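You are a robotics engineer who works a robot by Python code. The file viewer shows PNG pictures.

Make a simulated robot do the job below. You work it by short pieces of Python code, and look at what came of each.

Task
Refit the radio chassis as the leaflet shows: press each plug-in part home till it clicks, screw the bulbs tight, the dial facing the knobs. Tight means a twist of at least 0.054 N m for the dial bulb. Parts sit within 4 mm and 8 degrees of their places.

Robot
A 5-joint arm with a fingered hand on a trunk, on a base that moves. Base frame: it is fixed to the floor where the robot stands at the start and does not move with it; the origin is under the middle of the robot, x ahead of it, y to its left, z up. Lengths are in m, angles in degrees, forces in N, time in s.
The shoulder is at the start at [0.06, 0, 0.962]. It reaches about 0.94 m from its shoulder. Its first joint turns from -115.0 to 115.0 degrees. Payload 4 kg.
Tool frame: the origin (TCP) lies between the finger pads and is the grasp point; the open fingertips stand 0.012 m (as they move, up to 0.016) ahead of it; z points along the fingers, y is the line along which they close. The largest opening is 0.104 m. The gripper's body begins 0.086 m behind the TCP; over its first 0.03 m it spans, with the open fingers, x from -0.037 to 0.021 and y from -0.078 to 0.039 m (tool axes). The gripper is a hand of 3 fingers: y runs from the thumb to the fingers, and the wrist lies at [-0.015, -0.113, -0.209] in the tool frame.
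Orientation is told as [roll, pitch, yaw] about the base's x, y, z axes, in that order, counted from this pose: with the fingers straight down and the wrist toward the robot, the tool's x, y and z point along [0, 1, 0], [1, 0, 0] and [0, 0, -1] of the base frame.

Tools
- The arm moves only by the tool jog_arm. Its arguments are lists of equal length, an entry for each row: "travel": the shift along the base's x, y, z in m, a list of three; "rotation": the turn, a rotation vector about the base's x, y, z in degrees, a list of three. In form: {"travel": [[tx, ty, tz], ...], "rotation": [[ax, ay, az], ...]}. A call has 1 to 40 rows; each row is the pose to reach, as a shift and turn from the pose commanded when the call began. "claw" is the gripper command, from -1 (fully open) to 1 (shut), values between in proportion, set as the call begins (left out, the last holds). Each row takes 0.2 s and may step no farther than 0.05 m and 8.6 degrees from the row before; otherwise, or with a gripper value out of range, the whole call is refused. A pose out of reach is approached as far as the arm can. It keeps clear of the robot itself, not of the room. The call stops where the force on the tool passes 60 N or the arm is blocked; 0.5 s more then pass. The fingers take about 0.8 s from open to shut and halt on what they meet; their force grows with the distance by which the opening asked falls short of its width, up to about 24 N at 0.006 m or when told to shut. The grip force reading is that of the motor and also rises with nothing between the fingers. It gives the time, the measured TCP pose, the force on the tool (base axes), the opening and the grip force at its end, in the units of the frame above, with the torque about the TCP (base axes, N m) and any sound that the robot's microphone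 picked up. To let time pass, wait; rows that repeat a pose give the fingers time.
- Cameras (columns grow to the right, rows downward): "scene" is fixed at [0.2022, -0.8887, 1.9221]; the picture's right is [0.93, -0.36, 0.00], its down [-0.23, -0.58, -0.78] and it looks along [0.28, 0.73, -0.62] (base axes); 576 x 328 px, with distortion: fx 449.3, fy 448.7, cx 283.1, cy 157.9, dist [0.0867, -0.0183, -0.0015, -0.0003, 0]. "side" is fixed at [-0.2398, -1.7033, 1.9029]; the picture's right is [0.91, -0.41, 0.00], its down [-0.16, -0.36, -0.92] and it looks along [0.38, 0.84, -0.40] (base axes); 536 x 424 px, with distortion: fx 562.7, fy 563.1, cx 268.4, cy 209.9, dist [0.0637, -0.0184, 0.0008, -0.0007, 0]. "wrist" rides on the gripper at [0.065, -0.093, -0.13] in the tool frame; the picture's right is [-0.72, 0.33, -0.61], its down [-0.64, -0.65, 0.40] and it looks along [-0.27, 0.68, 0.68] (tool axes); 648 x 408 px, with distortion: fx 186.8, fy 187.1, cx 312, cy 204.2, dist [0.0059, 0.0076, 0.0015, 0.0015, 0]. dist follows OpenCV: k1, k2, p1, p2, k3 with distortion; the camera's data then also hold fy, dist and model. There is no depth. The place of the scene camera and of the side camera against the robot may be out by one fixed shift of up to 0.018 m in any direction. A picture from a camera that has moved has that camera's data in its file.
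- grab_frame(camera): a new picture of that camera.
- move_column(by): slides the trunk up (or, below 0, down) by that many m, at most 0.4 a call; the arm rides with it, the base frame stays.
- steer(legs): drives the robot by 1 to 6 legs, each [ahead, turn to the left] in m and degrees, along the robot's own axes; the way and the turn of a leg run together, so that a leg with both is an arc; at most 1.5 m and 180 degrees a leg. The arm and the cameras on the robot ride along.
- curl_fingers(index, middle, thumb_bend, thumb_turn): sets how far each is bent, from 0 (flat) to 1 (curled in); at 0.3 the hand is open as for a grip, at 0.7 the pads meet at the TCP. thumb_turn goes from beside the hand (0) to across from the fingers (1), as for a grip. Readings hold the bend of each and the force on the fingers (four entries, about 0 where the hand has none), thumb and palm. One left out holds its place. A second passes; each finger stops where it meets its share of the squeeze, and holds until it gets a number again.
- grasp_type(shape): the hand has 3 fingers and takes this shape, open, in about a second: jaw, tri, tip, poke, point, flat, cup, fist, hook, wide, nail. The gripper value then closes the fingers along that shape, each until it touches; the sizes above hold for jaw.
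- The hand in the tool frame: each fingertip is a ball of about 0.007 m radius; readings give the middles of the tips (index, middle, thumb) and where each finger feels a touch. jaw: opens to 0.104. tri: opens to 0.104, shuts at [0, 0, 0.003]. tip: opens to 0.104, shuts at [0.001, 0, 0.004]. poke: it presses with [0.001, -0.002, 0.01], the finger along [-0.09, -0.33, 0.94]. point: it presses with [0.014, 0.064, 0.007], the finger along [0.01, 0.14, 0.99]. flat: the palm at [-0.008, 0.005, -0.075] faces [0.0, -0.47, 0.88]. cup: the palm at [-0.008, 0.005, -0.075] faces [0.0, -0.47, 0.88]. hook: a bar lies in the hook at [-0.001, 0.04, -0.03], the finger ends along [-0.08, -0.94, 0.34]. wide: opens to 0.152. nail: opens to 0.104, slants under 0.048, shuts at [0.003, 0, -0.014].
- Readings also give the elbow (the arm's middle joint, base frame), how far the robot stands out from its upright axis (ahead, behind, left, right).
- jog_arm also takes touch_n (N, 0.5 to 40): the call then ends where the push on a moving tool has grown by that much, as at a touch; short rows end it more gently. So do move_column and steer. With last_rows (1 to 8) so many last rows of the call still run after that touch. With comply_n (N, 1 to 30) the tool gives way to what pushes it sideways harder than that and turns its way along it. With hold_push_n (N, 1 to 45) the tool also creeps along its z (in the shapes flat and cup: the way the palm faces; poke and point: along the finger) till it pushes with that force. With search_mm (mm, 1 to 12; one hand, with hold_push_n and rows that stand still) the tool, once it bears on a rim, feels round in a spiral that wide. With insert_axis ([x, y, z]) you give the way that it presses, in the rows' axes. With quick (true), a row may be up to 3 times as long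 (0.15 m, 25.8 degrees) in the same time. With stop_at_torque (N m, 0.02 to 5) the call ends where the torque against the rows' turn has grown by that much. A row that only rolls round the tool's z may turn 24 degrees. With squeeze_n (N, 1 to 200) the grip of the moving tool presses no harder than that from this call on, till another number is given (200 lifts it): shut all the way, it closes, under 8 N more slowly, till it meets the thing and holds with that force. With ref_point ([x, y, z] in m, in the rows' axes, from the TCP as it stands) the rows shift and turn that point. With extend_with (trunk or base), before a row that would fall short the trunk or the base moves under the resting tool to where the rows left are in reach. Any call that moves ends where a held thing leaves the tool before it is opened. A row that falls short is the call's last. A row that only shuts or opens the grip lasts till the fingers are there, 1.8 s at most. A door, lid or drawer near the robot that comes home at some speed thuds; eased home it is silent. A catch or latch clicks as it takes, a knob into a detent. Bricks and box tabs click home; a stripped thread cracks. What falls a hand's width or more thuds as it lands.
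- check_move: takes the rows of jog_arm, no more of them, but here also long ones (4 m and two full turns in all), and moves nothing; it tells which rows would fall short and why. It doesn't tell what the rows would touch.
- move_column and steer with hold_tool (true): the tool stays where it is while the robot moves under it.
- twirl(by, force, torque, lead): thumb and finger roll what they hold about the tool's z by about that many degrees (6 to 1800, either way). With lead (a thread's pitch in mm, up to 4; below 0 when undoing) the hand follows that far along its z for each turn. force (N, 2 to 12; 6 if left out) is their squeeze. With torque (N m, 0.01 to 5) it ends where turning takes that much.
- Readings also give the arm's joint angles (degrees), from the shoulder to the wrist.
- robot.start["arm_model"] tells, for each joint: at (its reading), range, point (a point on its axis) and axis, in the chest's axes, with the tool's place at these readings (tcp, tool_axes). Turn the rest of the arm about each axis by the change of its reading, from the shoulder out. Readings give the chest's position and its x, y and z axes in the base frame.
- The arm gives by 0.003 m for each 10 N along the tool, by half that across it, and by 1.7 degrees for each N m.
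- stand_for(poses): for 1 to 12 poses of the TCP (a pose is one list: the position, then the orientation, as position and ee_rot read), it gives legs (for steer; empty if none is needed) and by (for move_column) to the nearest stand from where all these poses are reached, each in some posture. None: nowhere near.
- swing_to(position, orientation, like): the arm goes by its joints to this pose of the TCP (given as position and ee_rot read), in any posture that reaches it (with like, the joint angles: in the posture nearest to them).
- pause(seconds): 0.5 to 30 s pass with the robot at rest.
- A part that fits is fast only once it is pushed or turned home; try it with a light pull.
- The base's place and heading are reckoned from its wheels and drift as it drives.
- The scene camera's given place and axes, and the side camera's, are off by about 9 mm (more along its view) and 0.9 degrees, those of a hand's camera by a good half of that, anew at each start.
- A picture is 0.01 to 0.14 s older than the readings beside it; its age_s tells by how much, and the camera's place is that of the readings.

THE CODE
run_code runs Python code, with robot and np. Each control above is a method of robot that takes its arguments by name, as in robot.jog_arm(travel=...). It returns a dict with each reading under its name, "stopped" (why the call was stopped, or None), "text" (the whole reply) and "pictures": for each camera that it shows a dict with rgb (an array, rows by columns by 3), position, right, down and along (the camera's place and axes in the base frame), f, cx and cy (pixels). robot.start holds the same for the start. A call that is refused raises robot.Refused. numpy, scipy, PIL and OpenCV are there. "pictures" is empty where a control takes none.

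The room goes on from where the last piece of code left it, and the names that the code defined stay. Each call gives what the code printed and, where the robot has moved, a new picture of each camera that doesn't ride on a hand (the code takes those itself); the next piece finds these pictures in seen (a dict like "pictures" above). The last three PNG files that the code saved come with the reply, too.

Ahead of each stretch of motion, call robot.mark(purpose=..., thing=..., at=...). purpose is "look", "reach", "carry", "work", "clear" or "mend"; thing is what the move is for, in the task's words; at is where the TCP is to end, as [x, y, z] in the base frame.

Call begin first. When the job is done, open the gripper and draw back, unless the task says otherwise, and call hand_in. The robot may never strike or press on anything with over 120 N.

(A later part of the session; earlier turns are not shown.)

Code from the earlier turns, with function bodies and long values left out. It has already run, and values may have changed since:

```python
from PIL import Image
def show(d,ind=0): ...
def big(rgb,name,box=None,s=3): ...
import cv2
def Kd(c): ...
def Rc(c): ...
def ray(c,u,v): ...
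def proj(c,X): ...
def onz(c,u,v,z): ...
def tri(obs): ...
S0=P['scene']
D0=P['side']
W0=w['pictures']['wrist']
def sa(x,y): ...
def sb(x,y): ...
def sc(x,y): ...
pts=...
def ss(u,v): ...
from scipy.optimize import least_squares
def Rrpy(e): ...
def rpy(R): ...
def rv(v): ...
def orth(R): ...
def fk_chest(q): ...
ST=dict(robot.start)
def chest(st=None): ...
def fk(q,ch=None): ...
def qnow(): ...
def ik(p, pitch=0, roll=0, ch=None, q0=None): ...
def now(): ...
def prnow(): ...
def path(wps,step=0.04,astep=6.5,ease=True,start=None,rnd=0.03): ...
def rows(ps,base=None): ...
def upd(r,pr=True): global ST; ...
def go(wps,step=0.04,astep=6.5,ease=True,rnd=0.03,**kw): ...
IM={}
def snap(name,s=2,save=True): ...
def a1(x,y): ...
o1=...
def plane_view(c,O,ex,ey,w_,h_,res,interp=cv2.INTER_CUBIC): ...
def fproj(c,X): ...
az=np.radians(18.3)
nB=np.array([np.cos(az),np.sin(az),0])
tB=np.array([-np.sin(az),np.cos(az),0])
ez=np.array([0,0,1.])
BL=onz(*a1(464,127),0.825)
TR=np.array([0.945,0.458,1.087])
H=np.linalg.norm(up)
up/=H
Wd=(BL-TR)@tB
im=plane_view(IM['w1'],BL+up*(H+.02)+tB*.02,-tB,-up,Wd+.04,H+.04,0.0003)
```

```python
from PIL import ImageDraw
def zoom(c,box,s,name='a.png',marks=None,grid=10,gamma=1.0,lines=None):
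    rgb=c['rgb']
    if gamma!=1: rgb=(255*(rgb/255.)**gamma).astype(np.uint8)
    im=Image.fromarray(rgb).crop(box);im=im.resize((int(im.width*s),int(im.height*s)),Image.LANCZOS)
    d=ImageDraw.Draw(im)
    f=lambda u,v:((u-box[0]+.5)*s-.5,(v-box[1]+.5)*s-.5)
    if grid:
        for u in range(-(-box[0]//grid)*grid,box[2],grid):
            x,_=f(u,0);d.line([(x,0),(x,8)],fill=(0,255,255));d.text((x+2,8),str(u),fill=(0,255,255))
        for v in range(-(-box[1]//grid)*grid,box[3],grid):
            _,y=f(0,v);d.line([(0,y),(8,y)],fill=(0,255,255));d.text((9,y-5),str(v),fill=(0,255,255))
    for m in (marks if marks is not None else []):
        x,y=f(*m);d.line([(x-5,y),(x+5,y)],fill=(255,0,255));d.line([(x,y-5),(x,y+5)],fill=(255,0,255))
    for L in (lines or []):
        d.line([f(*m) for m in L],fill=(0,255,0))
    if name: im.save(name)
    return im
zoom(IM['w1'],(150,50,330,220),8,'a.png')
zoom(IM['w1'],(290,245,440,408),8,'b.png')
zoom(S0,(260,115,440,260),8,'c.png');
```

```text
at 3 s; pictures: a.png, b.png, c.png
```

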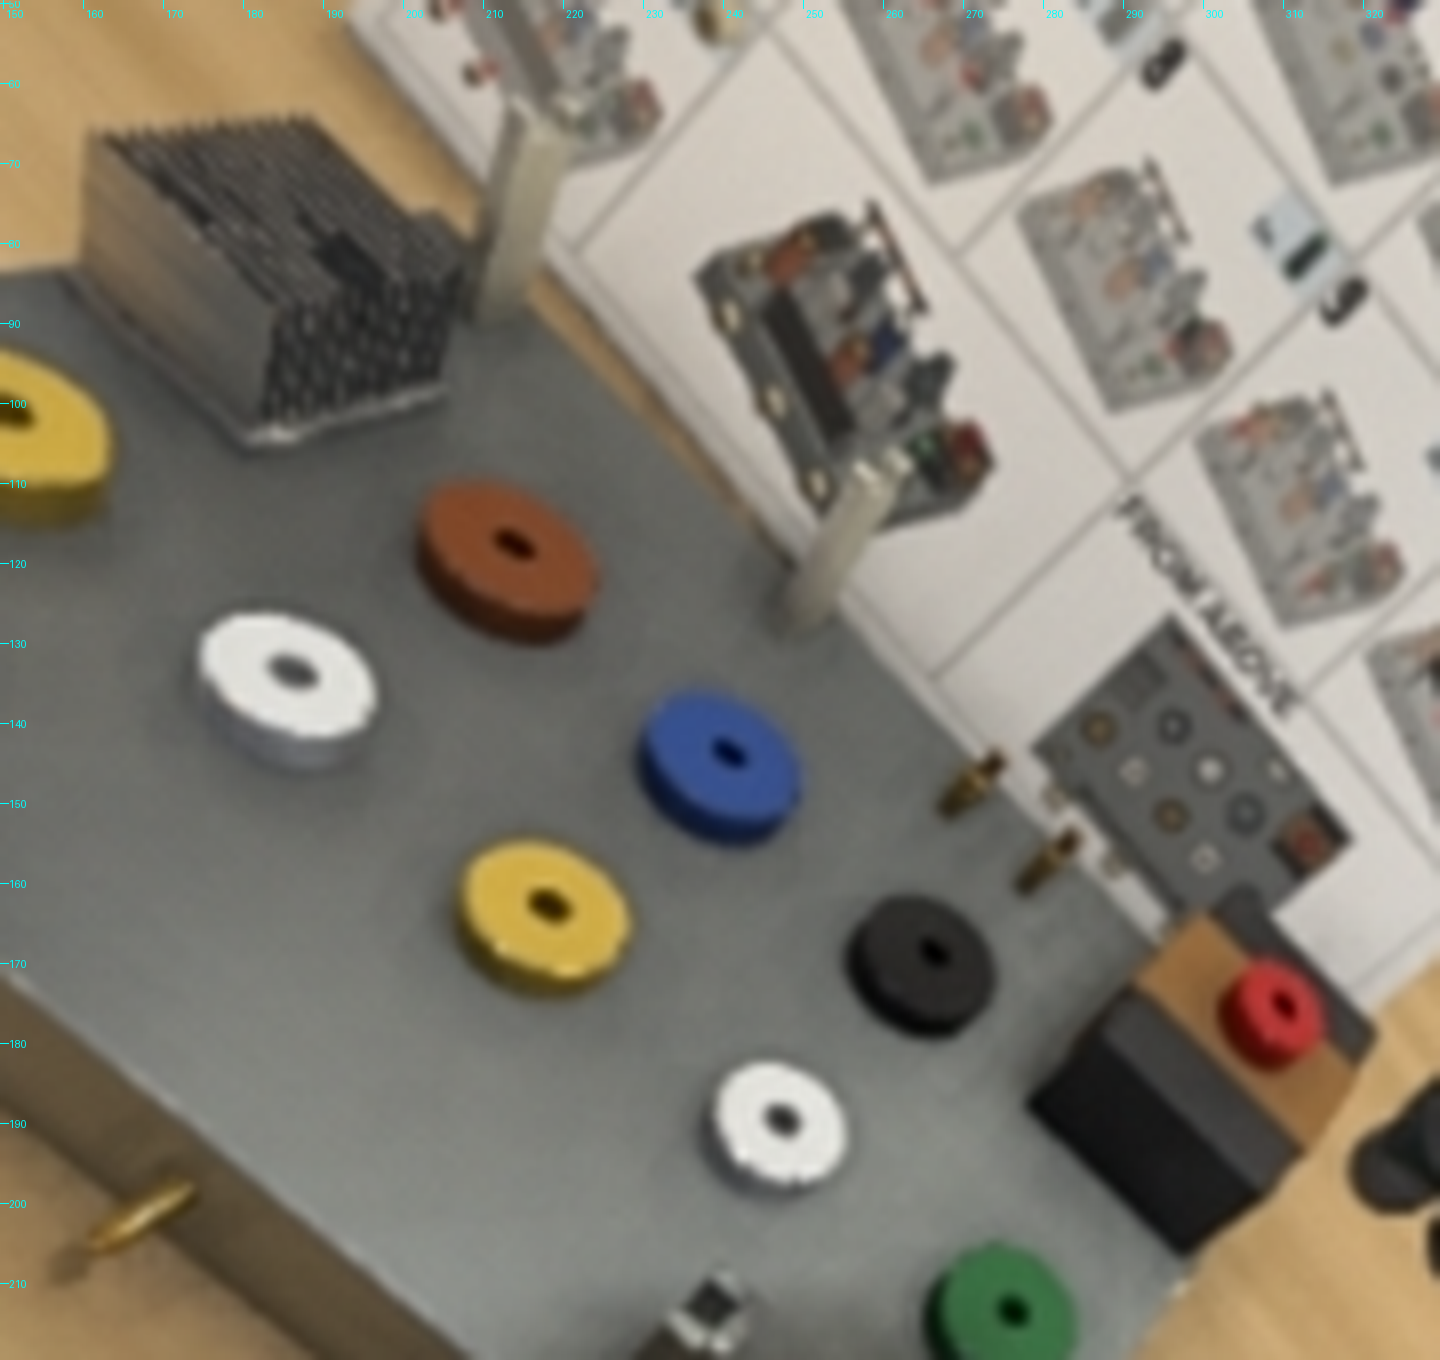

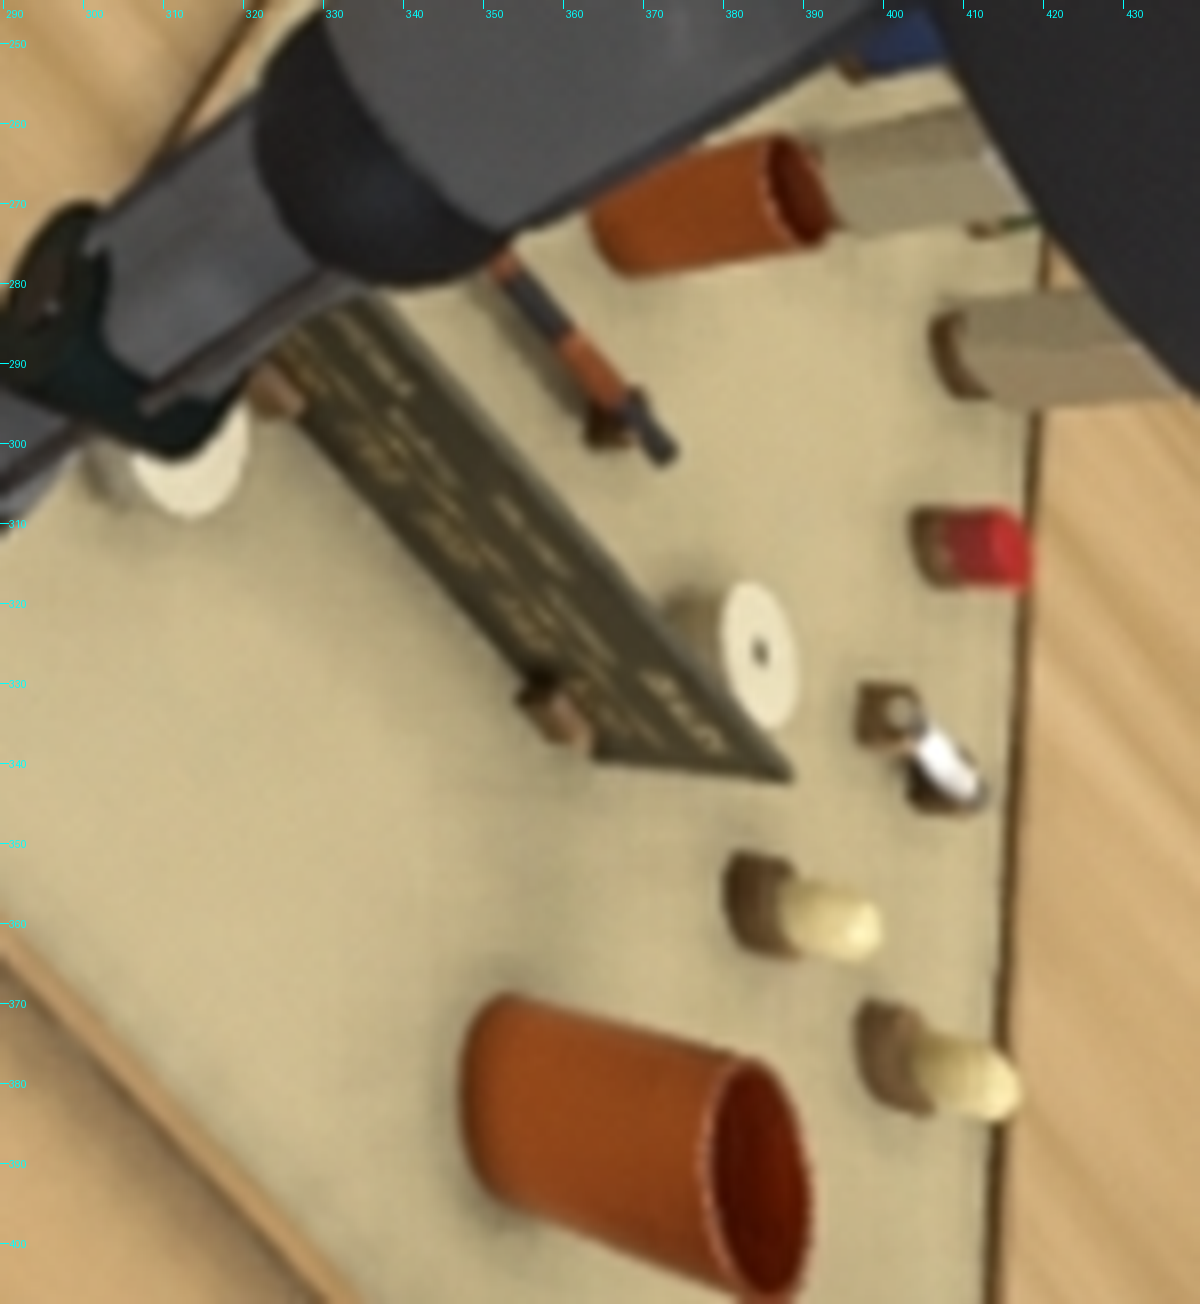

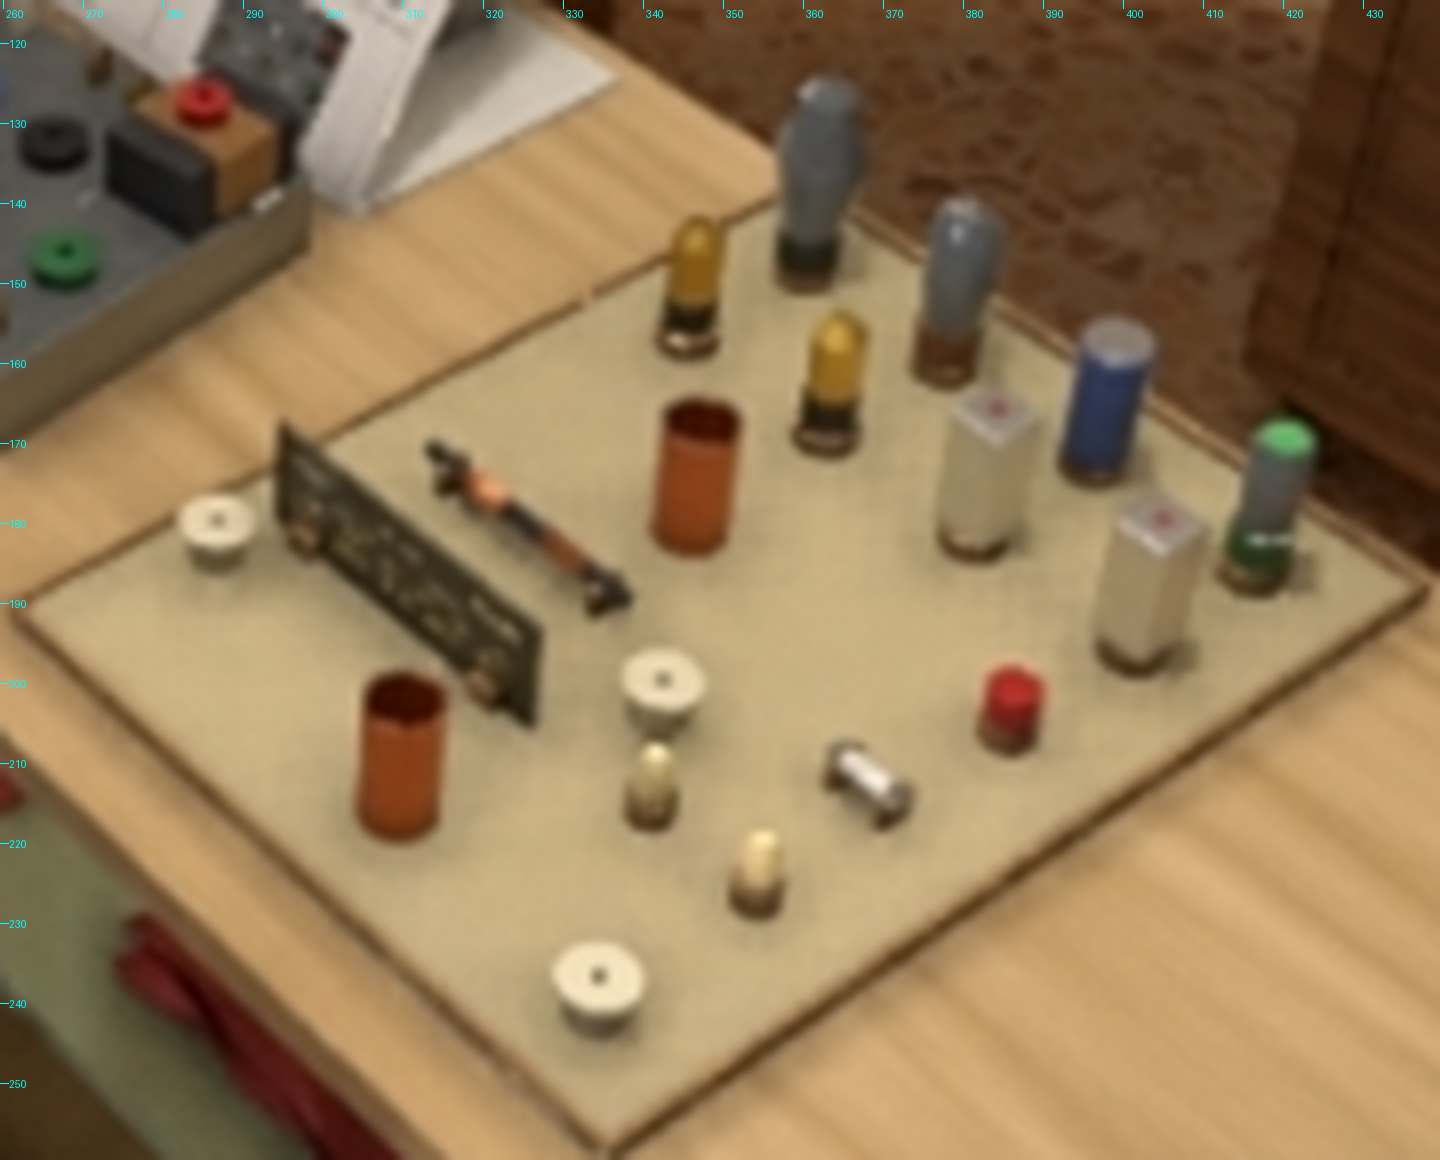

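```python
IM['scene']=S0;IM['side']=D0
OBS=[]  # (image, point, u, v, sigma)
def ob(img,box,s,d,sig=0.4):
    for k,(x,y) in d.items():
        OBS[:]=[o for o in OBS if not(o[0]==img and o[1]==k)]
        OBS.append((img,k,box[0]+(x+.5)/s-.5,box[1]+(y+.5)/s-.5,sig))
ob('w1',(150,50),8,dict(brown=(514,544),blue=(729,752),black=(935,952),red=(1285,1005),white1=(293,672),yel2=(549,906),white2=(783,1120),green=(1013,1310)),.25)
ob('w1',(290,245),8,dict(knob2=(761,652),sh2=(757,1185),sh1=(797,190),dialTR=(790,777),dialBR=(595,758),rodR=(668,460),redplug=(1012,548),bulb1=(872,932),bulb2=(1010,1088)),.5)
ob('w1',(0,0),2.4,dict(yel1=(361,243),chFRtop=(626,628),chFRbot=(600,641),chFLtop=(135,231),trayFL=(634,808),leafTR=(974,254),bh1=(242,243),bh2=(625,570),shaft1=(222,363),shaft2=(388,492),shaft3=(528,600)),.6)
ob('scene',(260,115),8,dict(knob1=(217,520),knob2=(662,679),knob3=(599,975),sh1=(701,418),sh2=(404,698),dialTR=(540,632),dialTL=(284,422),dialBR=(533,727),rodR=(628,601),rodL=(432,447),red=(204,95),green=(65,250),if1=(998,408),if2=(1163,518),eye=(1286,437),cap=(1118,341),redplug=(1015,685),trayFL=(8,612),trayFR=(607,1158),trayBR=(1436,590),bulb1=(657,752),bulb2=(764,838)),.4)
ob('scene',(170,20),5,dict(white2=(427,598),yel2=(373,565),blue=(427,527),black=(483,562),brown=(374,495),white1=(319,532),yel1=(269,502),chFRtop=(446,712),chFRbot=(446,756),chFLtop=(171,538),leafTR=(831,262),shaft1=(205,596),shaft2=(289,651),shaft3=(378,707),bh1=(210,522),bh2=(441,665)),.5)
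ob('side',(180,130),5,dict(red=(440,382),green=(372,460),white2=(314,439),yel2=(263,423),blue=(309,399),black=(359,417),brown=(259,382),white1=(216,404),yel1=(170,386),chFRtop=(337,515),chFRbot=(337,558),chFLtop=(83,417),leafTR=(641,157),shaft1=(115,459),shaft2=(192,488),shaft3=(275,520),knob1=(463,570),knob2=(704,616),knob3=(680,718),sh1=(716,501),sh2=(571,602),trayFL=(357,612),trayFR=(690,794),trayBR=(1102,580),eye=(1016,492),cap=(930,464),if1=(869,488),if2=(955,522),redplug=(885,606),dialTL=(494,513),dialTR=(640,577),dialBR=(639,642)),.6)
zoom(IM['w0'],(340,240,480,408),8,'a.png');
```

```text
at 3 s; pictures: a.png
```

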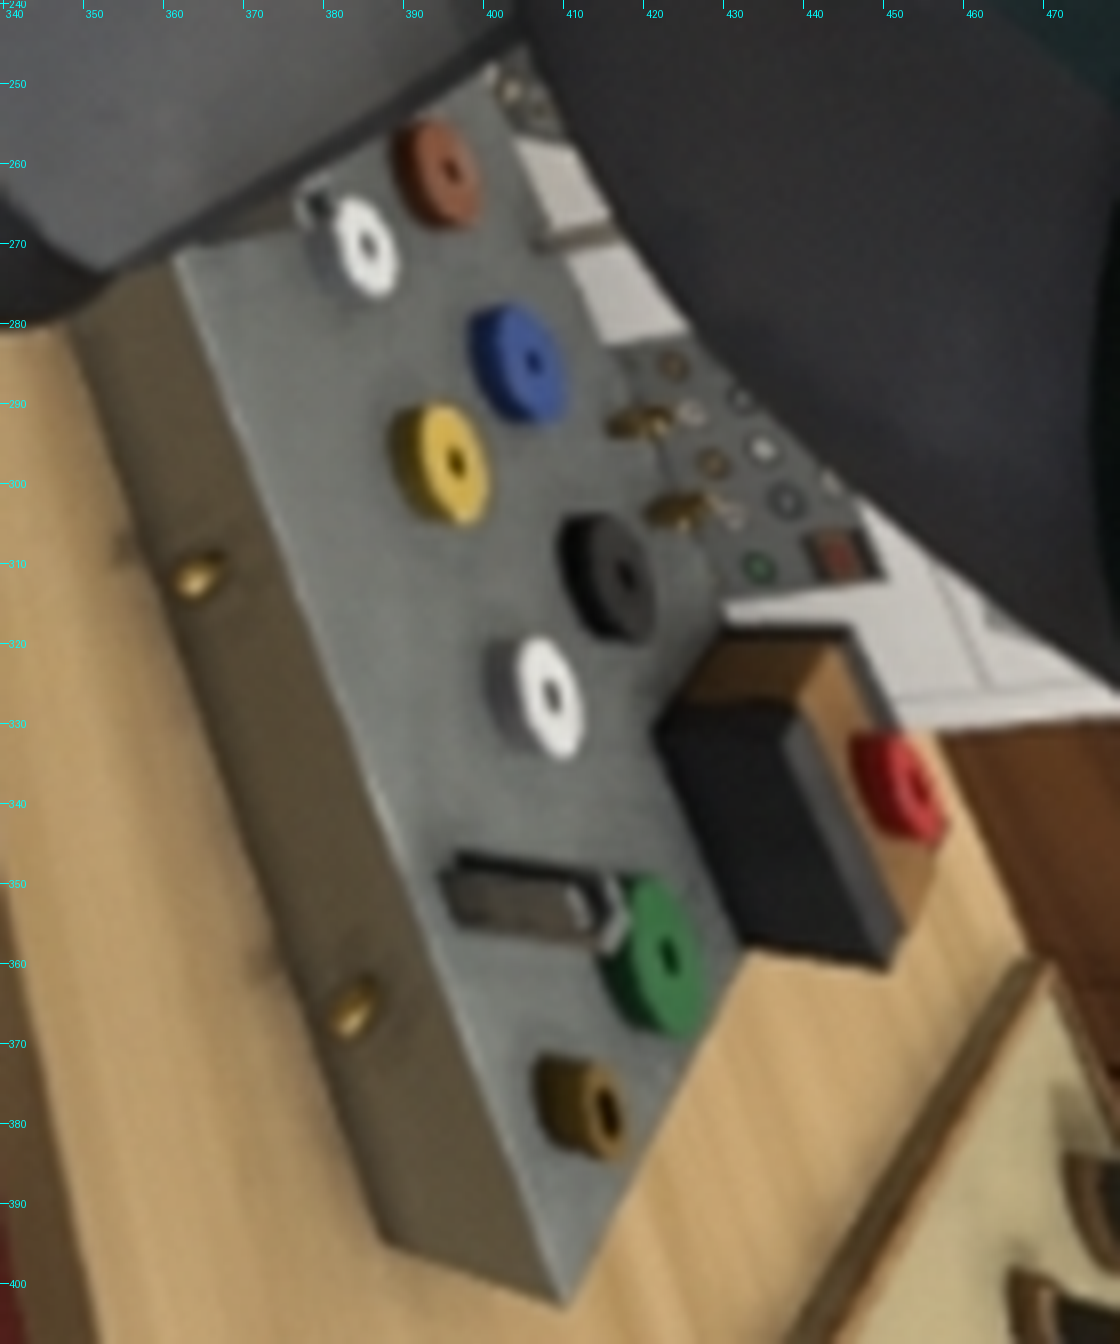

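```python
ob('w0',(340,240),8,dict(brown=(450,171),white1=(369,246),blue=(532,361),yel2=(456,462),black=(626,573),white2=(552,697),red=(918,787),green=(669,958),bh2=(607,1108)),.25)
ob('w0',(340,240),8,dict(chFRtop=(568,1306),chFRbot=(384,1243),shaft2=(190,585),shaft3=(348,1023)),.5)
def toolpose(img):
    st=IM[img]['st'];return np.array(st['position']),Rrpy(st['ee_rot'])
for n in ('w0','w1'):
    p,R=toolpose(n);c=IM[n];print(R.T@(c['position']-p),(R.T@Rc(c)).T)
p,R=toolpose('w1');c=IM['w1']
tips=np.array(c['st']['fingertips'])
def circ3(C,r,nrm,n=40):
    nrm=np.array(nrm,float)/np.linalg.norm(nrm);a=np.cross(nrm,[0.3,0.5,0.81]);a/=np.linalg.norm(a);b=np.cross(nrm,a)
    t=np.linspace(0,2*np.pi,n+1);return np.array(C)+r*(np.cos(t)[:,None]*a+np.sin(t)[:,None]*b)
def sph(c,C,r): return fproj(c,circ3(C,r,np.array(C)-c['position']))
L=[sph(c,p+R@t,0.007) for t in tips]
i1=zoom(c,(305,175,365,225),12,None,lines=L,gamma=.6);i2=zoom(c,(265,270,325,320),12,None,lines=L,gamma=.6)
def cat(ims,name):
    W=sum(i.width for i in ims);Hh=max(i.height for i in ims);o=Image.new('RGB',(W,Hh));x=0
    for i in ims:o.paste(i,(x,0));x+=i.width
    o.save(name)
cat([i1,i2],'a.png')
```

```text
[ 0.0653 -0.0933 -0.1308] [[-0.7184  0.3253 -0.6149]
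 [-0.6413 -0.652   0.4044]
 [-0.2694  0.6848  0.6771]]
[ 0.065  -0.094  -0.1303] [[-0.719   0.3251 -0.6142]
 [-0.6409 -0.6521  0.405 ]
 [-0.2688  0.6849  0.6772]]
at 3 s; pictures: a.png
```

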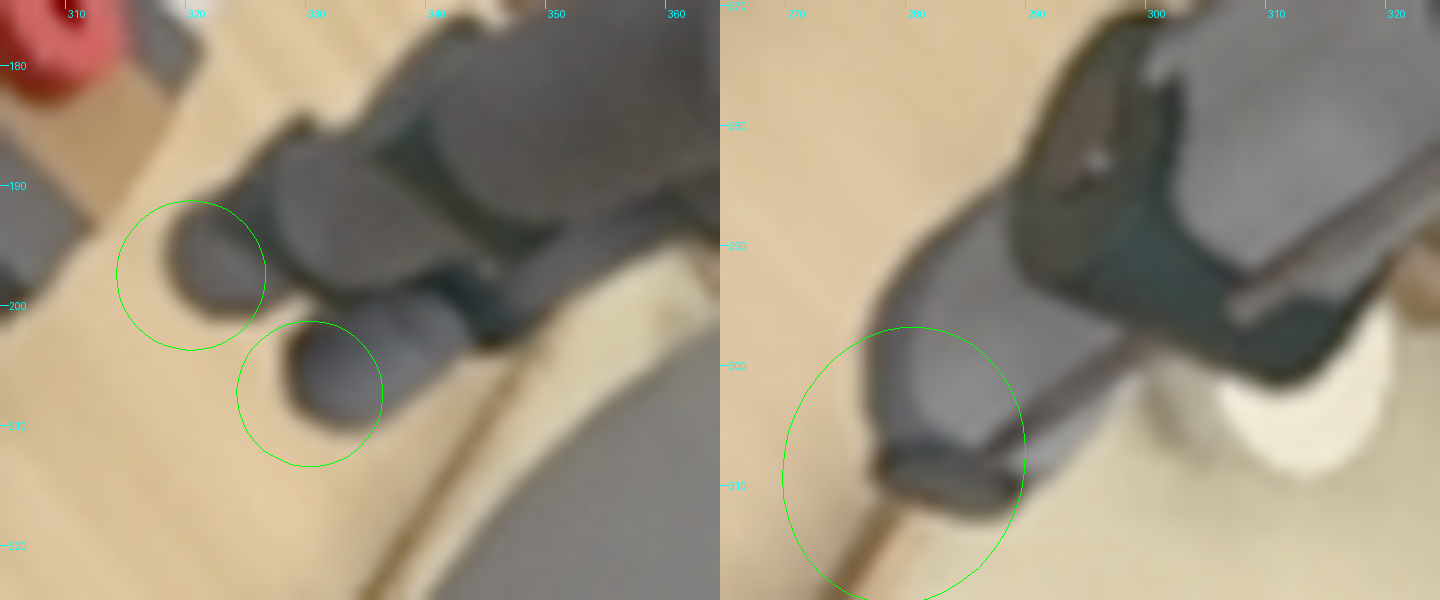

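```python
IM['w0']['stand']=0;IM['w1']['stand']=0
STAND=0
CAL=dict(wrist=np.zeros(6),scene=np.zeros(6),side=np.zeros(6));ODO={0:np.zeros(3)};ODC={0:np.zeros(2)};ODS={}
PT={};JIT={}
def odoT(k,odo=None):
    # true = Rz(th)(reported-c)+c+d
    o=(odo or ODO)[k];c=np.r_[ODC[k],0];Q=rv([0,0,o[2]]);return Q,c+np.r_[o[:2],0]-Q@c
def cam(name,cal=None,odo=None,jit=None,rep=False):
    cal=cal or CAL;c=dict(IM[name]);kind=name if name in('scene','side') else c.get('kind','wrist')
    d=cal[kind].copy();j=(jit if jit is not None else JIT).get(name)
    if j is not None: d=d+j
    R=Rc(c);p=np.array(c['position'])+R@d[:3];R=R@rv(d[3:])
    if kind=='wrist' and not rep:
        Q,t=odoT(c['stand'],odo);p=Q@p+t;R=Q@R
    c.update(position=p,right=R[:,0],down=R[:,1],along=R[:,2]);return c
CONS=[]  # functions of the point dict giving weighted residuals
TIPOBS=[]
MNTp=np.array([0.0651,-0.0935,-0.1304]);MNTR=orth(np.array([[-0.7187,0.3252,-0.6146],[-0.6411,-0.652,0.4047],[-0.2691,0.6848,0.6771]]).T)
def ba(verbose=True,usejit=True):
    cnt={}
    for o in OBS: cnt.setdefault(o[1],[]).append(o)
    names=[k for k in cnt if len(cnt[k])>1]
    for k in names:
        if k not in PT: PT[k]=tri([(cam(o[0]),o[2],o[3]) for o in cnt[k]])[0]
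    imgs=sorted({o[0] for o in OBS});stands=sorted(k for k in ODO if k)
    wi=[i for i in imgs if i not in('scene','side')] if usejit else []
    x0=np.concatenate([CAL['wrist'],CAL['scene'],CAL['side']]+[ODO[k] for k in stands]+[JIT.get(i,np.zeros(6)) for i in wi]+[PT[k] for k in names])
    by={i:[o for o in OBS if o[0]==i and o[1] in names] for i in imgs}
    def un(x):
        cal=dict(wrist=x[:6],scene=x[6:12],side=x[12:18]);i=18;odo={0:np.zeros(3)}
        for k in stands: odo[k]=x[i:i+3];i+=3
        jit={}
        for k in wi: jit[k]=x[i:i+6];i+=6
        return cal,odo,jit,dict(zip(names,x[i:].reshape(-1,3)))
    def f(x,det=False):
        cal,odo,jit,pt=un(x);r=[];D=[]
        for i in imgs:
            if not by[i]: continue
            c=cam(i,cal,odo,jit);e=fproj(c,np.array([pt[o[1]] for o in by[i]]))-np.array([o[2:4] for o in by[i]])
            r.append((e/np.array([o[4] for o in by[i]])[:,None]).ravel())
            if det: D+=[(i,o[1],ee) for o,ee in zip(by[i],e)]
        if det: return D
        r.append(cal['wrist']/([.004]*3+[.45]*3))
        for k in('scene','side'): r.append(cal[k]/([.013]*3+[.7]*3))
        for k in stands:
            # drift from the stand before
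            Q,t=odoT(k,odo);Q0,t0=odoT(k-1,odo);c=np.r_[ODC[k],0]
            r.append(np.r_[((Q@c+t)-(Q0@c+t0))[:2]/.008,(odo[k][2]-odo[k-1][2])/1.0])
        for k in wi: r.append(jit[k]/([.0003]*3+[.04]*3))
        if TIPOBS:
            c=dict(W0);R=MNTR@rv(cal['wrist'][3:]);c.update(position=MNTp+MNTR@cal['wrist'][:3],right=R[:,0],down=R[:,1],along=R[:,2])
            for X,u,v,s in TIPOBS: r.append((fproj(c,X)[0]-[u,v])/s)
        allp={**PT,**pt}
        for g in CONS: r.append(np.ravel(g(allp)))
        return np.concatenate(r)
    s=least_squares(f,x0,loss='soft_l1',f_scale=2,x_scale='jac',max_nfev=30)
    cal,odo,jit,pt=un(s.x);CAL.update(cal);ODO.update(odo);JIT.update(jit);PT.update(pt)
    cov=np.linalg.pinv(s.jac.T@s.jac);sd=np.sqrt(np.diag(cov));global SD;SD=un(sd)
    if verbose:
        print('cost',s.cost,len(s.fun),len(x0));print('wrist',CAL['wrist'],SD[0]['wrist']);print(CAL['scene'],CAL['side']);print({k:(v,SD[1][k]) for k,v in ODO.items() if k>=STAND-1})
        for i,k,e in f(s.x,True):
            if np.linalg.norm(e)>1.0: print('  res',i,k,e)
SOCK=['brown','blue','black','white1','yel2','white2','green','yel1']
CONS.append(lambda p:(np.array([p[k][2] for k in SOCK])-np.mean([p[k][2] for k in SOCK]))/.0005)
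CONS.append(lambda p:np.array([p['knob1'][2]-p['knob2'][2],p['knob3'][2]-p['knob2'][2],p['sh1'][2]-p['sh2'][2],p['if1'][2]-p['if2'][2],p['trayFL'][2]-p['trayFR'][2],p['trayFL'][2]-p['trayBR'][2],p['dialTL'][2]-p['dialTR'][2],p['chFLtop'][2]-p['chFRtop'][2],p['bh1'][2]-p['bh2'][2],p['shaft1'][2]-p['shaft2'][2],p['shaft3'][2]-p['shaft2'][2],p['bulb1'][2]-p['bulb2'][2]])/.0007)
CONS.append(lambda p:np.r_[(p['chFRtop']-p['chFRbot'])[:2],(p['dialTR']-p['dialBR'])[:2]]/.001)
TIPOBS[:]=[(np.array([0.0064,0.0583,0.0033]),324.0,195.3,1.5),(np.array([-0.0107,0.0585,0.0045]),334.2,204.6,1.5)]
ba()
for k,v in PT.items(): print(k,v,SD[3][k],'n,t',round(v@nB,3),round(v@tB,3))
```

```text
cost 641.9833438085661 278 141
wrist [-0.0021 -0.0018 -0.0062  0.1324 -0.0744  0.0005] [0.0016 0.0024 0.0045 0.239  0.1984 0.2216]
[ 0.0013  0.0105  0.0142 -0.3863  0.0762 -0.9349] [ 0.0031 -0.0037 -0.0005  0.0948  0.06    1.2151]
{0: (array([0., 0., 0.]), array([0., 0., 0.]))}
  res scene knob2 [0.1391 8.1664]
  res scene dialTL [ 0.1085 -1.3091]
  res scene trayFL [0.7555 9.2879]
  res scene bh1 [ 0.6926 -6.6165]
  res scene bh2 [-0.9477 -0.334 ]
  res side red [-0.6696 -0.8235]
  res side green [-0.1666 -1.0505]
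  res side chFRtop [ 0.3273 -1.4966]
  res side leafTR [-1.8072 -0.6432]
  res side knob1 [-0.0404  1.1323]
  res side knob2 [0.5972 5.4319]
  res side knob3 [0.5335 1.1025]
  res side sh1 [-0.7179 -1.9735]
  res side sh2 [-0.0262 -1.7942]
  res side trayFL [1.1468 9.2397]
  res side trayFR [0.8815 1.9239]
  res side eye [-0.2211  1.3832]
  res side cap [-0.4146  2.0159]
  res side if1 [-0.416   1.9609]
  res side if2 [-0.1637  2.0107]
  res side redplug [-0.5149 -3.0208]
  res side dialTL [ 0.3625 -2.0888]
  res side dialBR [-0.1029 -1.4029]
  res w1 knob2 [-12.7938  -0.6117]
  res w1 dialTR [-1.5403 -0.099 ]
  res w1 trayFL [-11.5047  -0.7407]
  res w1 bh1 [-0.3155  1.2188]
brown [0.6091 0.5696 0.8855] [0.0049 0.0037 0.0042] n,t 0.757 0.35
blue [0.6354 0.5143 0.8856] [0.0049 0.0035 0.0042] n,t 0.765 0.289
black [0.6629 0.4569 0.8857] [0.0049 0.0033 0.0042] n,t 0.773 0.226
red [0.7193 0.4081 0.9276] [0.0051 0.0032 0.0041] n,t 0.811 0.162
white1 [0.5536 0.5342 0.8853] [0.0045 0.0035 0.0042] n,t 0.693 0.333
yel2 [0.5796 0.4785 0.8855] [0.0045 0.0033 0.0042] n,t 0.7 0.272
white2 [0.6057 0.4229 0.8858] [0.0046 0.0031 0.0042] n,t 0.708 0.211
green [0.6361 0.3672 0.8861] [0.0047 0.003  0.0042] n,t 0.719 0.149
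knob2 [0.7901 0.0444 0.8168] [0.0051 0.0037 0.0083] n,t 0.764 -0.206
sh2 [0.6609 0.0343 0.8973] [0.0044 0.0032 0.0041] n,t 0.638 -0.175
sh1 [0.8513 0.1447 0.8976] [0.0053 0.0036 0.0042] n,t 0.854 -0.13
dialTR [0.7338 0.0567 0.8866] [0.0047 0.0033 0.0044] n,t 0.714 -0.177
dialBR [0.7336 0.0569 0.832 ] [0.0048 0.0033 0.0045] n,t 0.714 -0.176
rodR [0.7961 0.0979 0.8504] [0.0051 0.0035 0.0045] n,t 0.787 -0.157
redplug [ 0.9174 -0.0139  0.8614] [0.0056 0.0041 0.0045] n,t 0.867 -0.301
bulb1 [ 0.7568 -0.0033  0.8696] [0.0049 0.0035 0.0043] n,t 0.718 -0.241
bulb2 [ 0.7755 -0.059   0.8695] [0.005  0.0037 0.0043] n,t 0.718 -0.3
yel1 [0.527  0.5885 0.8858] [0.0046 0.0039 0.0042] n,t 0.685 0.393
chFRtop [0.5788 0.3062 0.8734] [0.0044 0.0027 0.0043] n,t 0.646 0.109
chFRbot [0.5789 0.3064 0.827 ] [0.0044 0.0027 0.0045] n,t 0.646 0.109
chFLtop [0.4453 0.5881 0.8735] [0.0042 0.004  0.0043] n,t 0.607 0.419
trayFL [0.5535 0.203  0.7844] [0.0045 0.0031 0.01  ] n,t 0.589 0.019
leafTR [0.9457 0.4626 1.0862] [0.0066 0.0045 0.004 ] n,t 1.043 0.142
bh1 [0.4643 0.4877 0.9768] [0.0105 0.0738 0.0764] n,t 0.594 0.317
bh2 [0.585  0.341  0.8905] [0.0046 0.0028 0.0043] n,t 0.663 0.14
shaft1 [0.4546 0.5295 0.8522] [0.0041 0.0036 0.0044] n,t 0.598 0.36
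shaft2 [0.4961 0.4414 0.852 ] [0.0042 0.0031 0.0044] n,t 0.61 0.263
shaft3 [0.5398 0.352  0.8519] [0.0043 0.0028 0.0044] n,t 0.623 0.165
knob1 [0.6655 0.2442 0.8164] [0.0057 0.0089 0.0083] n,t 0.709 0.023
knob3 [ 0.7092 -0.0589  0.8164] [0.006  0.0072 0.0083] n,t 0.655 -0.279
dialTL [0.687  0.2219 0.8901] [0.0054 0.0071 0.0053] n,t 0.722 -0.005
if1 [1.0145 0.1584 0.8503] [0.0118 0.0146 0.0138] n,t 1.013 -0.168
if2 [1.0429 0.0679 0.8504] [0.0121 0.0136 0.0138] n,t 1.011 -0.263
eye [1.123 0.094 0.853] [0.0137 0.0148 0.0144] n,t 1.096 -0.263
cap [1.1002 0.1914 0.8413] [0.0175 0.0212 0.0198] n,t 1.105 -0.164
trayFR [ 0.6861 -0.1185  0.7841] [0.0062 0.0077 0.01  ] n,t 0.614 -0.328
trayBR [1.1836 0.0429 0.7839] [0.0107 0.0103 0.01  ] n,t 1.137 -0.331
at 3 s; pictures: none, as the robot has not moved
```

```python
def px(img,k): 
    o=[o for o in OBS if o[0]==img and o[1]==k][0];return cam(img),o[2],o[3]
for k,z in dict(knob1=.855,knob2=.855,knob3=.855,trayFL=.83,trayFR=.83,trayBR=.83,bh1=.89,if1=.91,if2=.91,eye=.91,cap=.91).items(): PT[k]=onz(*px('scene',k),z)
ba()
for k,v in PT.items(): print(k,v,SD[3][k],'n,t',round(v@nB,3),round(v@tB,3))
```

```text
cost 23.513143224086274 278 141
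wrist [-0.0041  0.0029 -0.006  -0.0854 -0.2197  0.4121] [0.0012 0.0014 0.0037 0.2065 0.1755 0.1553]
[ 0.0019  0.0079 -0.0128 -0.9241  0.1476 -0.0379] [ 0.0017  0.     -0.0088  0.0063  0.1401  0.5805]
{0: (array([0., 0., 0.]), array([0., 0., 0.]))}
brown [0.6102 0.5653 0.8764] [0.0045 0.0024 0.0039] n,t 0.757 0.345
blue [0.6365 0.5091 0.8763] [0.0044 0.0021 0.0039] n,t 0.764 0.284
black [0.6638 0.4509 0.8763] [0.0044 0.0018 0.0039] n,t 0.772 0.22
red [0.7224 0.4015 0.9171] [0.0045 0.0017 0.0037] n,t 0.812 0.154
white1 [0.5537 0.53   0.8765] [0.0041 0.0022 0.0039] n,t 0.692 0.329
yel2 [0.5796 0.4734 0.8766] [0.004  0.0019 0.0039] n,t 0.699 0.267
white2 [0.6056 0.4169 0.8766] [0.004  0.0017 0.0038] n,t 0.706 0.206
green [0.6362 0.3604 0.8767] [0.004  0.0015 0.0038] n,t 0.717 0.142
knob2 [0.7856 0.0324 0.8433] [0.0037 0.0022 0.004 ] n,t 0.756 -0.216
sh2 [0.658  0.0214 0.8883] [0.0031 0.002  0.0037] n,t 0.631 -0.186
sh1 [0.8516 0.1319 0.8884] [0.0042 0.0022 0.0037] n,t 0.85 -0.142
dialTR [0.7313 0.0441 0.881 ] [0.0034 0.002  0.0038] n,t 0.708 -0.188
dialBR [0.7312 0.0441 0.8227] [0.0034 0.002  0.0041] n,t 0.708 -0.188
rodR [0.7957 0.0843 0.8391] [0.0039 0.0021 0.0041] n,t 0.782 -0.17
redplug [ 0.9169 -0.0301  0.8508] [0.0041 0.0028 0.004 ] n,t 0.861 -0.316
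bulb1 [ 0.755  -0.0182  0.8589] [0.0034 0.0023 0.0038] n,t 0.711 -0.254
bulb2 [ 0.7733 -0.0751  0.8589] [0.0034 0.0026 0.0038] n,t 0.711 -0.314
yel1 [0.5275 0.5863 0.8765] [0.0042 0.0028 0.0039] n,t 0.685 0.391
chFRtop [0.5775 0.2993 0.8639] [0.0035 0.0014 0.0039] n,t 0.642 0.103
chFRbot [0.5773 0.2996 0.8175] [0.0035 0.0014 0.0042] n,t 0.642 0.103
chFLtop [0.4443 0.5875 0.8638] [0.0038 0.0031 0.004 ] n,t 0.606 0.418
trayFL [0.5499 0.1956 0.8204] [0.0031 0.0015 0.0041] n,t 0.584 0.013
leafTR [0.9508 0.4534 1.0785] [0.0057 0.0026 0.0034] n,t 1.045 0.132
bh1 [0.4759 0.5738 0.8787] [0.0039 0.003  0.0039] n,t 0.632 0.395
bh2 [0.587  0.334  0.8787] [0.0038 0.0014 0.0039] n,t 0.662 0.133
shaft1 [0.453  0.5267 0.8432] [0.0037 0.0026 0.0041] n,t 0.595 0.358
shaft2 [0.4945 0.4364 0.8432] [0.0036 0.002  0.004 ] n,t 0.606 0.259
shaft3 [0.538  0.3458 0.8431] [0.0035 0.0016 0.004 ] n,t 0.619 0.159
knob1 [0.6463 0.1932 0.8432] [0.0037 0.0028 0.004 ] n,t 0.674 -0.019
knob3 [ 0.6872 -0.1036  0.8433] [0.0033 0.0029 0.004 ] n,t 0.62 -0.314
dialTL [0.6823 0.2048 0.881 ] [0.0039 0.0028 0.0039] n,t 0.712 -0.02
if1 [0.9693 0.0818 0.8977] [0.0063 0.0065 0.0065] n,t 0.946 -0.227
if2 [ 0.996  -0.005   0.8978] [0.0064 0.0062 0.0065] n,t 0.944 -0.318
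eye [1.0727 0.0189 0.8992] [0.0082 0.0081 0.0081] n,t 1.024 -0.319
cap [1.0466 0.1065 0.8937] [0.0084 0.009  0.0085] n,t 1.027 -0.228
trayFR [ 0.6602 -0.1678  0.8204] [0.0032 0.0031 0.0042] n,t 0.574 -0.367
trayBR [ 1.1401 -0.0206  0.8204] [0.0056 0.0044 0.0042] n,t 1.076 -0.378
at 3 s; pictures: none, as the robot has not moved
```

```python
def nt(v): return np.array([v@nB,v@tB,v[2]])
def Z(img,box,s,x,y): return cam(img),box[0]+(x+.5)/s-.5,box[1]+(y+.5)/s-.5
fl=tri([Z('scene',(260,115),8,843,757),Z('w1',(290,245),8,897,706)]);fr=tri([Z('scene',(260,115),8,901,803),Z('w1',(290,245),8,974,792)])
print(fl,fr,nt(fl[0]),nt(fr[0]))
rl=onz(*px('scene','rodL'),PT['rodR'][2]);print(nt(rl),nt(PT['rodR']))
for k,(x,y) in dict(postL=(500,315),postR=(805,620),clipL=(950,808),clipR=(1028,885)).items(): 
    X=onz(*Z('w1',(150,50),8,x,y),.864);print(k,X,nt(X))
print('edge',[nt(onz(*o,.817)) for o in (Z('w0',(0,0),2,612,371),Z('w0',(0,0),2,700,815),Z('w1',(0,0),2.4,0,352),Z('w1',(0,0),2.4,665,975),Z('scene',(0,0),1,330,273),Z('side',(0,0),1,371,332))])
for z in (.2,.3,.4): print(z,[onz(*Z('w0',(0,0),2,x,y),z)[:2] for x,y in ((0,775),(70,750),(205,733),(278,785),(283,815))])
print(ST['stands out'])
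big(seen['side']['rgb'],'a.png',(40,150,260,424),4)
```

```text
(array([ 0.84  , -0.0271,  0.8341]), [array([ 0.16, -0.22]), array([-0.24,  0.28])]) (array([ 0.8477, -0.0608,  0.8375]), [array([ 0.26, -0.36]), array([-0.39,  0.45])]) [ 0.789  -0.2895  0.8341] [ 0.7857 -0.3239  0.8375]
[ 0.7855 -0.0405  0.8391] [ 0.782  -0.1698  0.8391]
postL [0.6442 0.6486 0.864 ] [0.8152 0.4135 0.864 ]
postR [0.6869 0.5589 0.864 ] [0.8276 0.3149 0.864 ]
clipL [0.7017 0.4985 0.864 ] [0.8227 0.253  0.864 ]
clipR [0.714  0.4728 0.864 ] [0.8264 0.2247 0.864 ]
edge [array([0.5491, 0.5808, 0.817 ]), array([0.5338, 0.1335, 0.817 ]), array([0.5466, 0.4014, 0.817 ]), array([ 0.5372, -0.0617,  0.817 ]), array([ 0.529 , -0.3896,  0.817 ]), array([ 0.5038, -0.6621,  0.817 ])]
0.2 [array([-0.0763,  0.2781]), array([-0.0377,  0.2917]), array([0.079 , 0.2937]), array([0.1926, 0.2269]), array([0.2144, 0.1941])]
0.3 [array([-0.0553,  0.2917]), array([-0.0208,  0.3039]), array([0.0837, 0.3057]), array([0.1854, 0.246 ]), array([0.2048, 0.2166])]
0.4 [array([-0.0343,  0.3054]), array([-0.0038,  0.3161]), array([0.0883, 0.3178]), array([0.1781, 0.265 ]), array([0.1952, 0.2391])]
[0.636, 0.286, 0.344, 0.326]
at 3 s; pictures: a.png
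```

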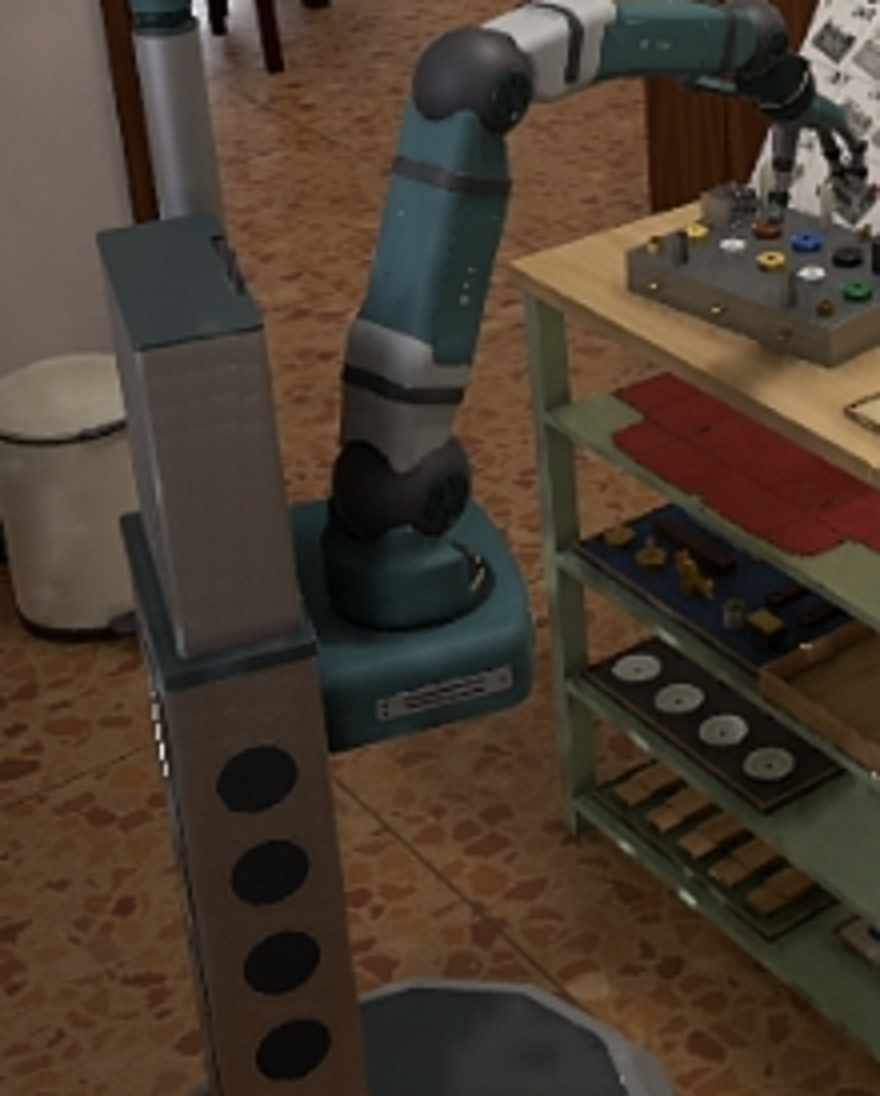

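```python
az=np.radians(16.9);nB=np.array([np.cos(az),np.sin(az),0]);tB=np.array([-np.sin(az),np.cos(az),0])
EDGE=onz(*Z('w1',(0,0),2.4,665,975),.817)@nB
fuse=(fl[0]+fr[0])/2;print(EDGE,nt(fuse))
def basepose():
    c,C=chest();return np.array([c[0],c[1],np.degrees(np.arctan2(C[1,0],C[0,0]))])
def sim(b,legs):
    x,y,h=b
    for a,t in legs:
        ch=a*np.sinc(np.radians(t)/2/np.pi);x+=ch*np.cos(np.radians(h+t/2));y+=ch*np.sin(np.radians(h+t/2));h+=t
    return np.array([x,y,h])
tgt=nB*(EDGE-0.38)+tB*(fuse@tB-0.0155+0.06);b=basepose();turn=16.9-90-b[2]
s=least_squares(lambda x:sim(b,[(x[0],turn),(x[1],0)])[:2]-tgt[:2],[.3,0]);print(tgt,s.x,turn)
def drive(legs,**kw):
    global STAND
    r=upd(robot.steer(legs=[[float(a),float(t)] for a,t in legs],**kw))
    STAND+=1;c=np.array(ST['chest position'])[:2];Q,t=odoT(STAND-1);ODC[STAND]=c
    ODO[STAND]=np.r_[(Q@np.r_[c,0]+t)[:2]-c,ODO[STAND-1][2]]
    print('base',basepose(),ST['robot x, y, heading']);return r
def snap(name,s=2,save=True):
    c=dict(robot.grab_frame(camera='wrist')['pictures']['wrist'])
    c['st']={k:v for k,v in ST.items() if k not in('pictures','arm_model')};c['stand']=STAND;IM[name]=c
    if save: big(c['rgb'],name+'.png',None,s)
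    return c
robot.mark(purpose='reach',thing='fuse',at=[float(fuse[0]),float(fuse[1]),0.92])
upd(robot.move_column(by=0.12))
drive([(s.x[0],turn),(s.x[1],0)]);
snap('w2');
```

```text
0.5385487766863333 [ 0.7946 -0.2874  0.8358]
[ 0.2223 -0.1863  0.    ] [0.2852 0.0297] -73.0999997135211
t 4.9 p [0.5598, 0.3013, 1.1402] e [0.0, 0.1, 29.5] F [-0.5, -0.1, 0.0] T [-0.02, -0.02, -0.01] w 0.1036 g 0.1 ff [0.0, 0.0, 0.0, 0.0, 0.0, 0.1] stop None []
t 9.5 p [0.6706, -0.6479, 1.139] e [0.0, 0.0, -44.7] F [-0.1, 0.4, 0.8] T [0.0, -0.04, 0.0] w 0.1036 g 0.1 ff [0.0, 0.0, 0.1, 0.1, 0.1, 0.0] stop None []
base [  0.2296  -0.1904 -74.1569] [0.228, -0.19, -74.4]
at 9 s; pictures: scene, side, w2.png
```

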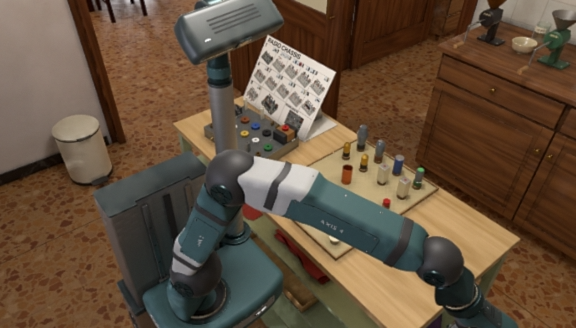

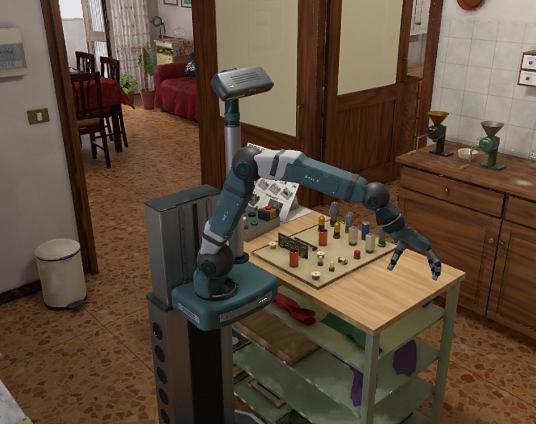

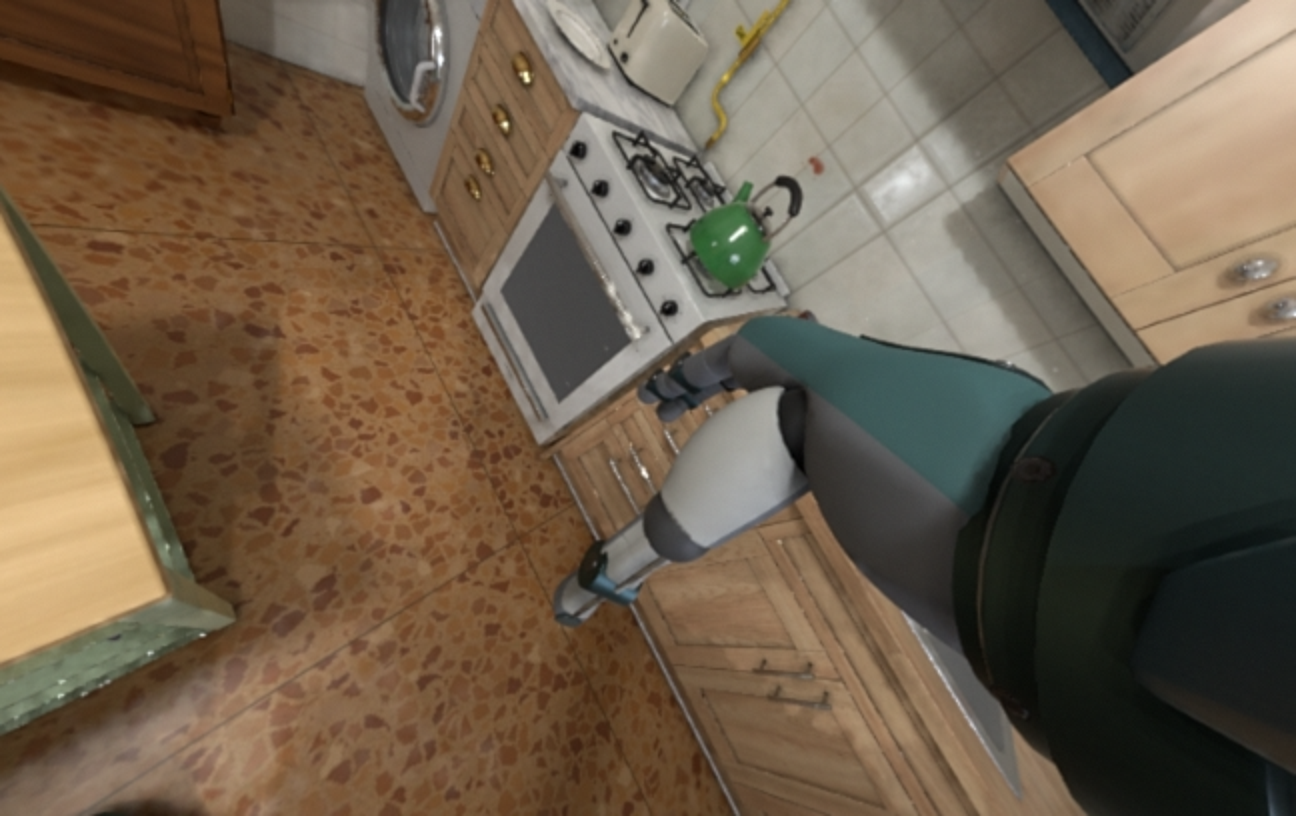

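```python
def W(n,t,z): return nB*n+tB*t+ez*z
upd(robot.grasp_type(shape='tip'));print(ST['fingertips'],ST['bend'])
tg=W(0.795,-0.385,0.98)
ps=path([tg]);print(len(ps),robot.check_move(**rows(ps+path([W(.795,-.287,.84)],start=np.r_[tg,0,0])))['text'])
go([tg],claw=0.2);print(ST['fingertips'],ST['joint angles'])
snap('w3',2.4);
```

```text
t 10.4 p [0.6705, -0.6478, 1.1391] e [0.0, 0.0, -44.7] F [-0.4, 0.7, -0.1] T [0.0, 0.0, -0.02] w 0.0978 g 0.1 ff [0.1, 0.1, 0.0, 0.1, 0.0, 0.0] stop None []
[[-0.0004, 0.0584, 0.0021], [-0.0095, -0.0044, -0.0421], [-0.0007, -0.0586, 0.002]] [0.31, 0.9, 0.3, 0.97]
16 every row is in reach
fingertips at the last pose, as now bent (base frame): [[0.898, -0.026, 0.84], [0.842, -0.053, 0.888], [0.786, -0.061, 0.84]]
t 14.5 p [0.8719, -0.1361, 0.9818] e [0.1, -0.2, 8.8] F [-0.4, 0.9, 0.1] T [0.01, 0.0, 0.01] w 0.0393 g 0.2 ff [0.1, 0.0, 0.0, 0.0, 0.0, 0.0] stop None ["joints allow a turn about the tool's z of: [0.0, 0.0]"]
[[0.0003, 0.0275, 0.0038], [-0.0097, -0.0044, -0.0465], [-0.0003, -0.0293, 0.0035]] [-82.9, 30.6, 0.0, 92.6, 0.0, 19.5, 0.0]
at 15 s; pictures: scene, side, w3.png
```

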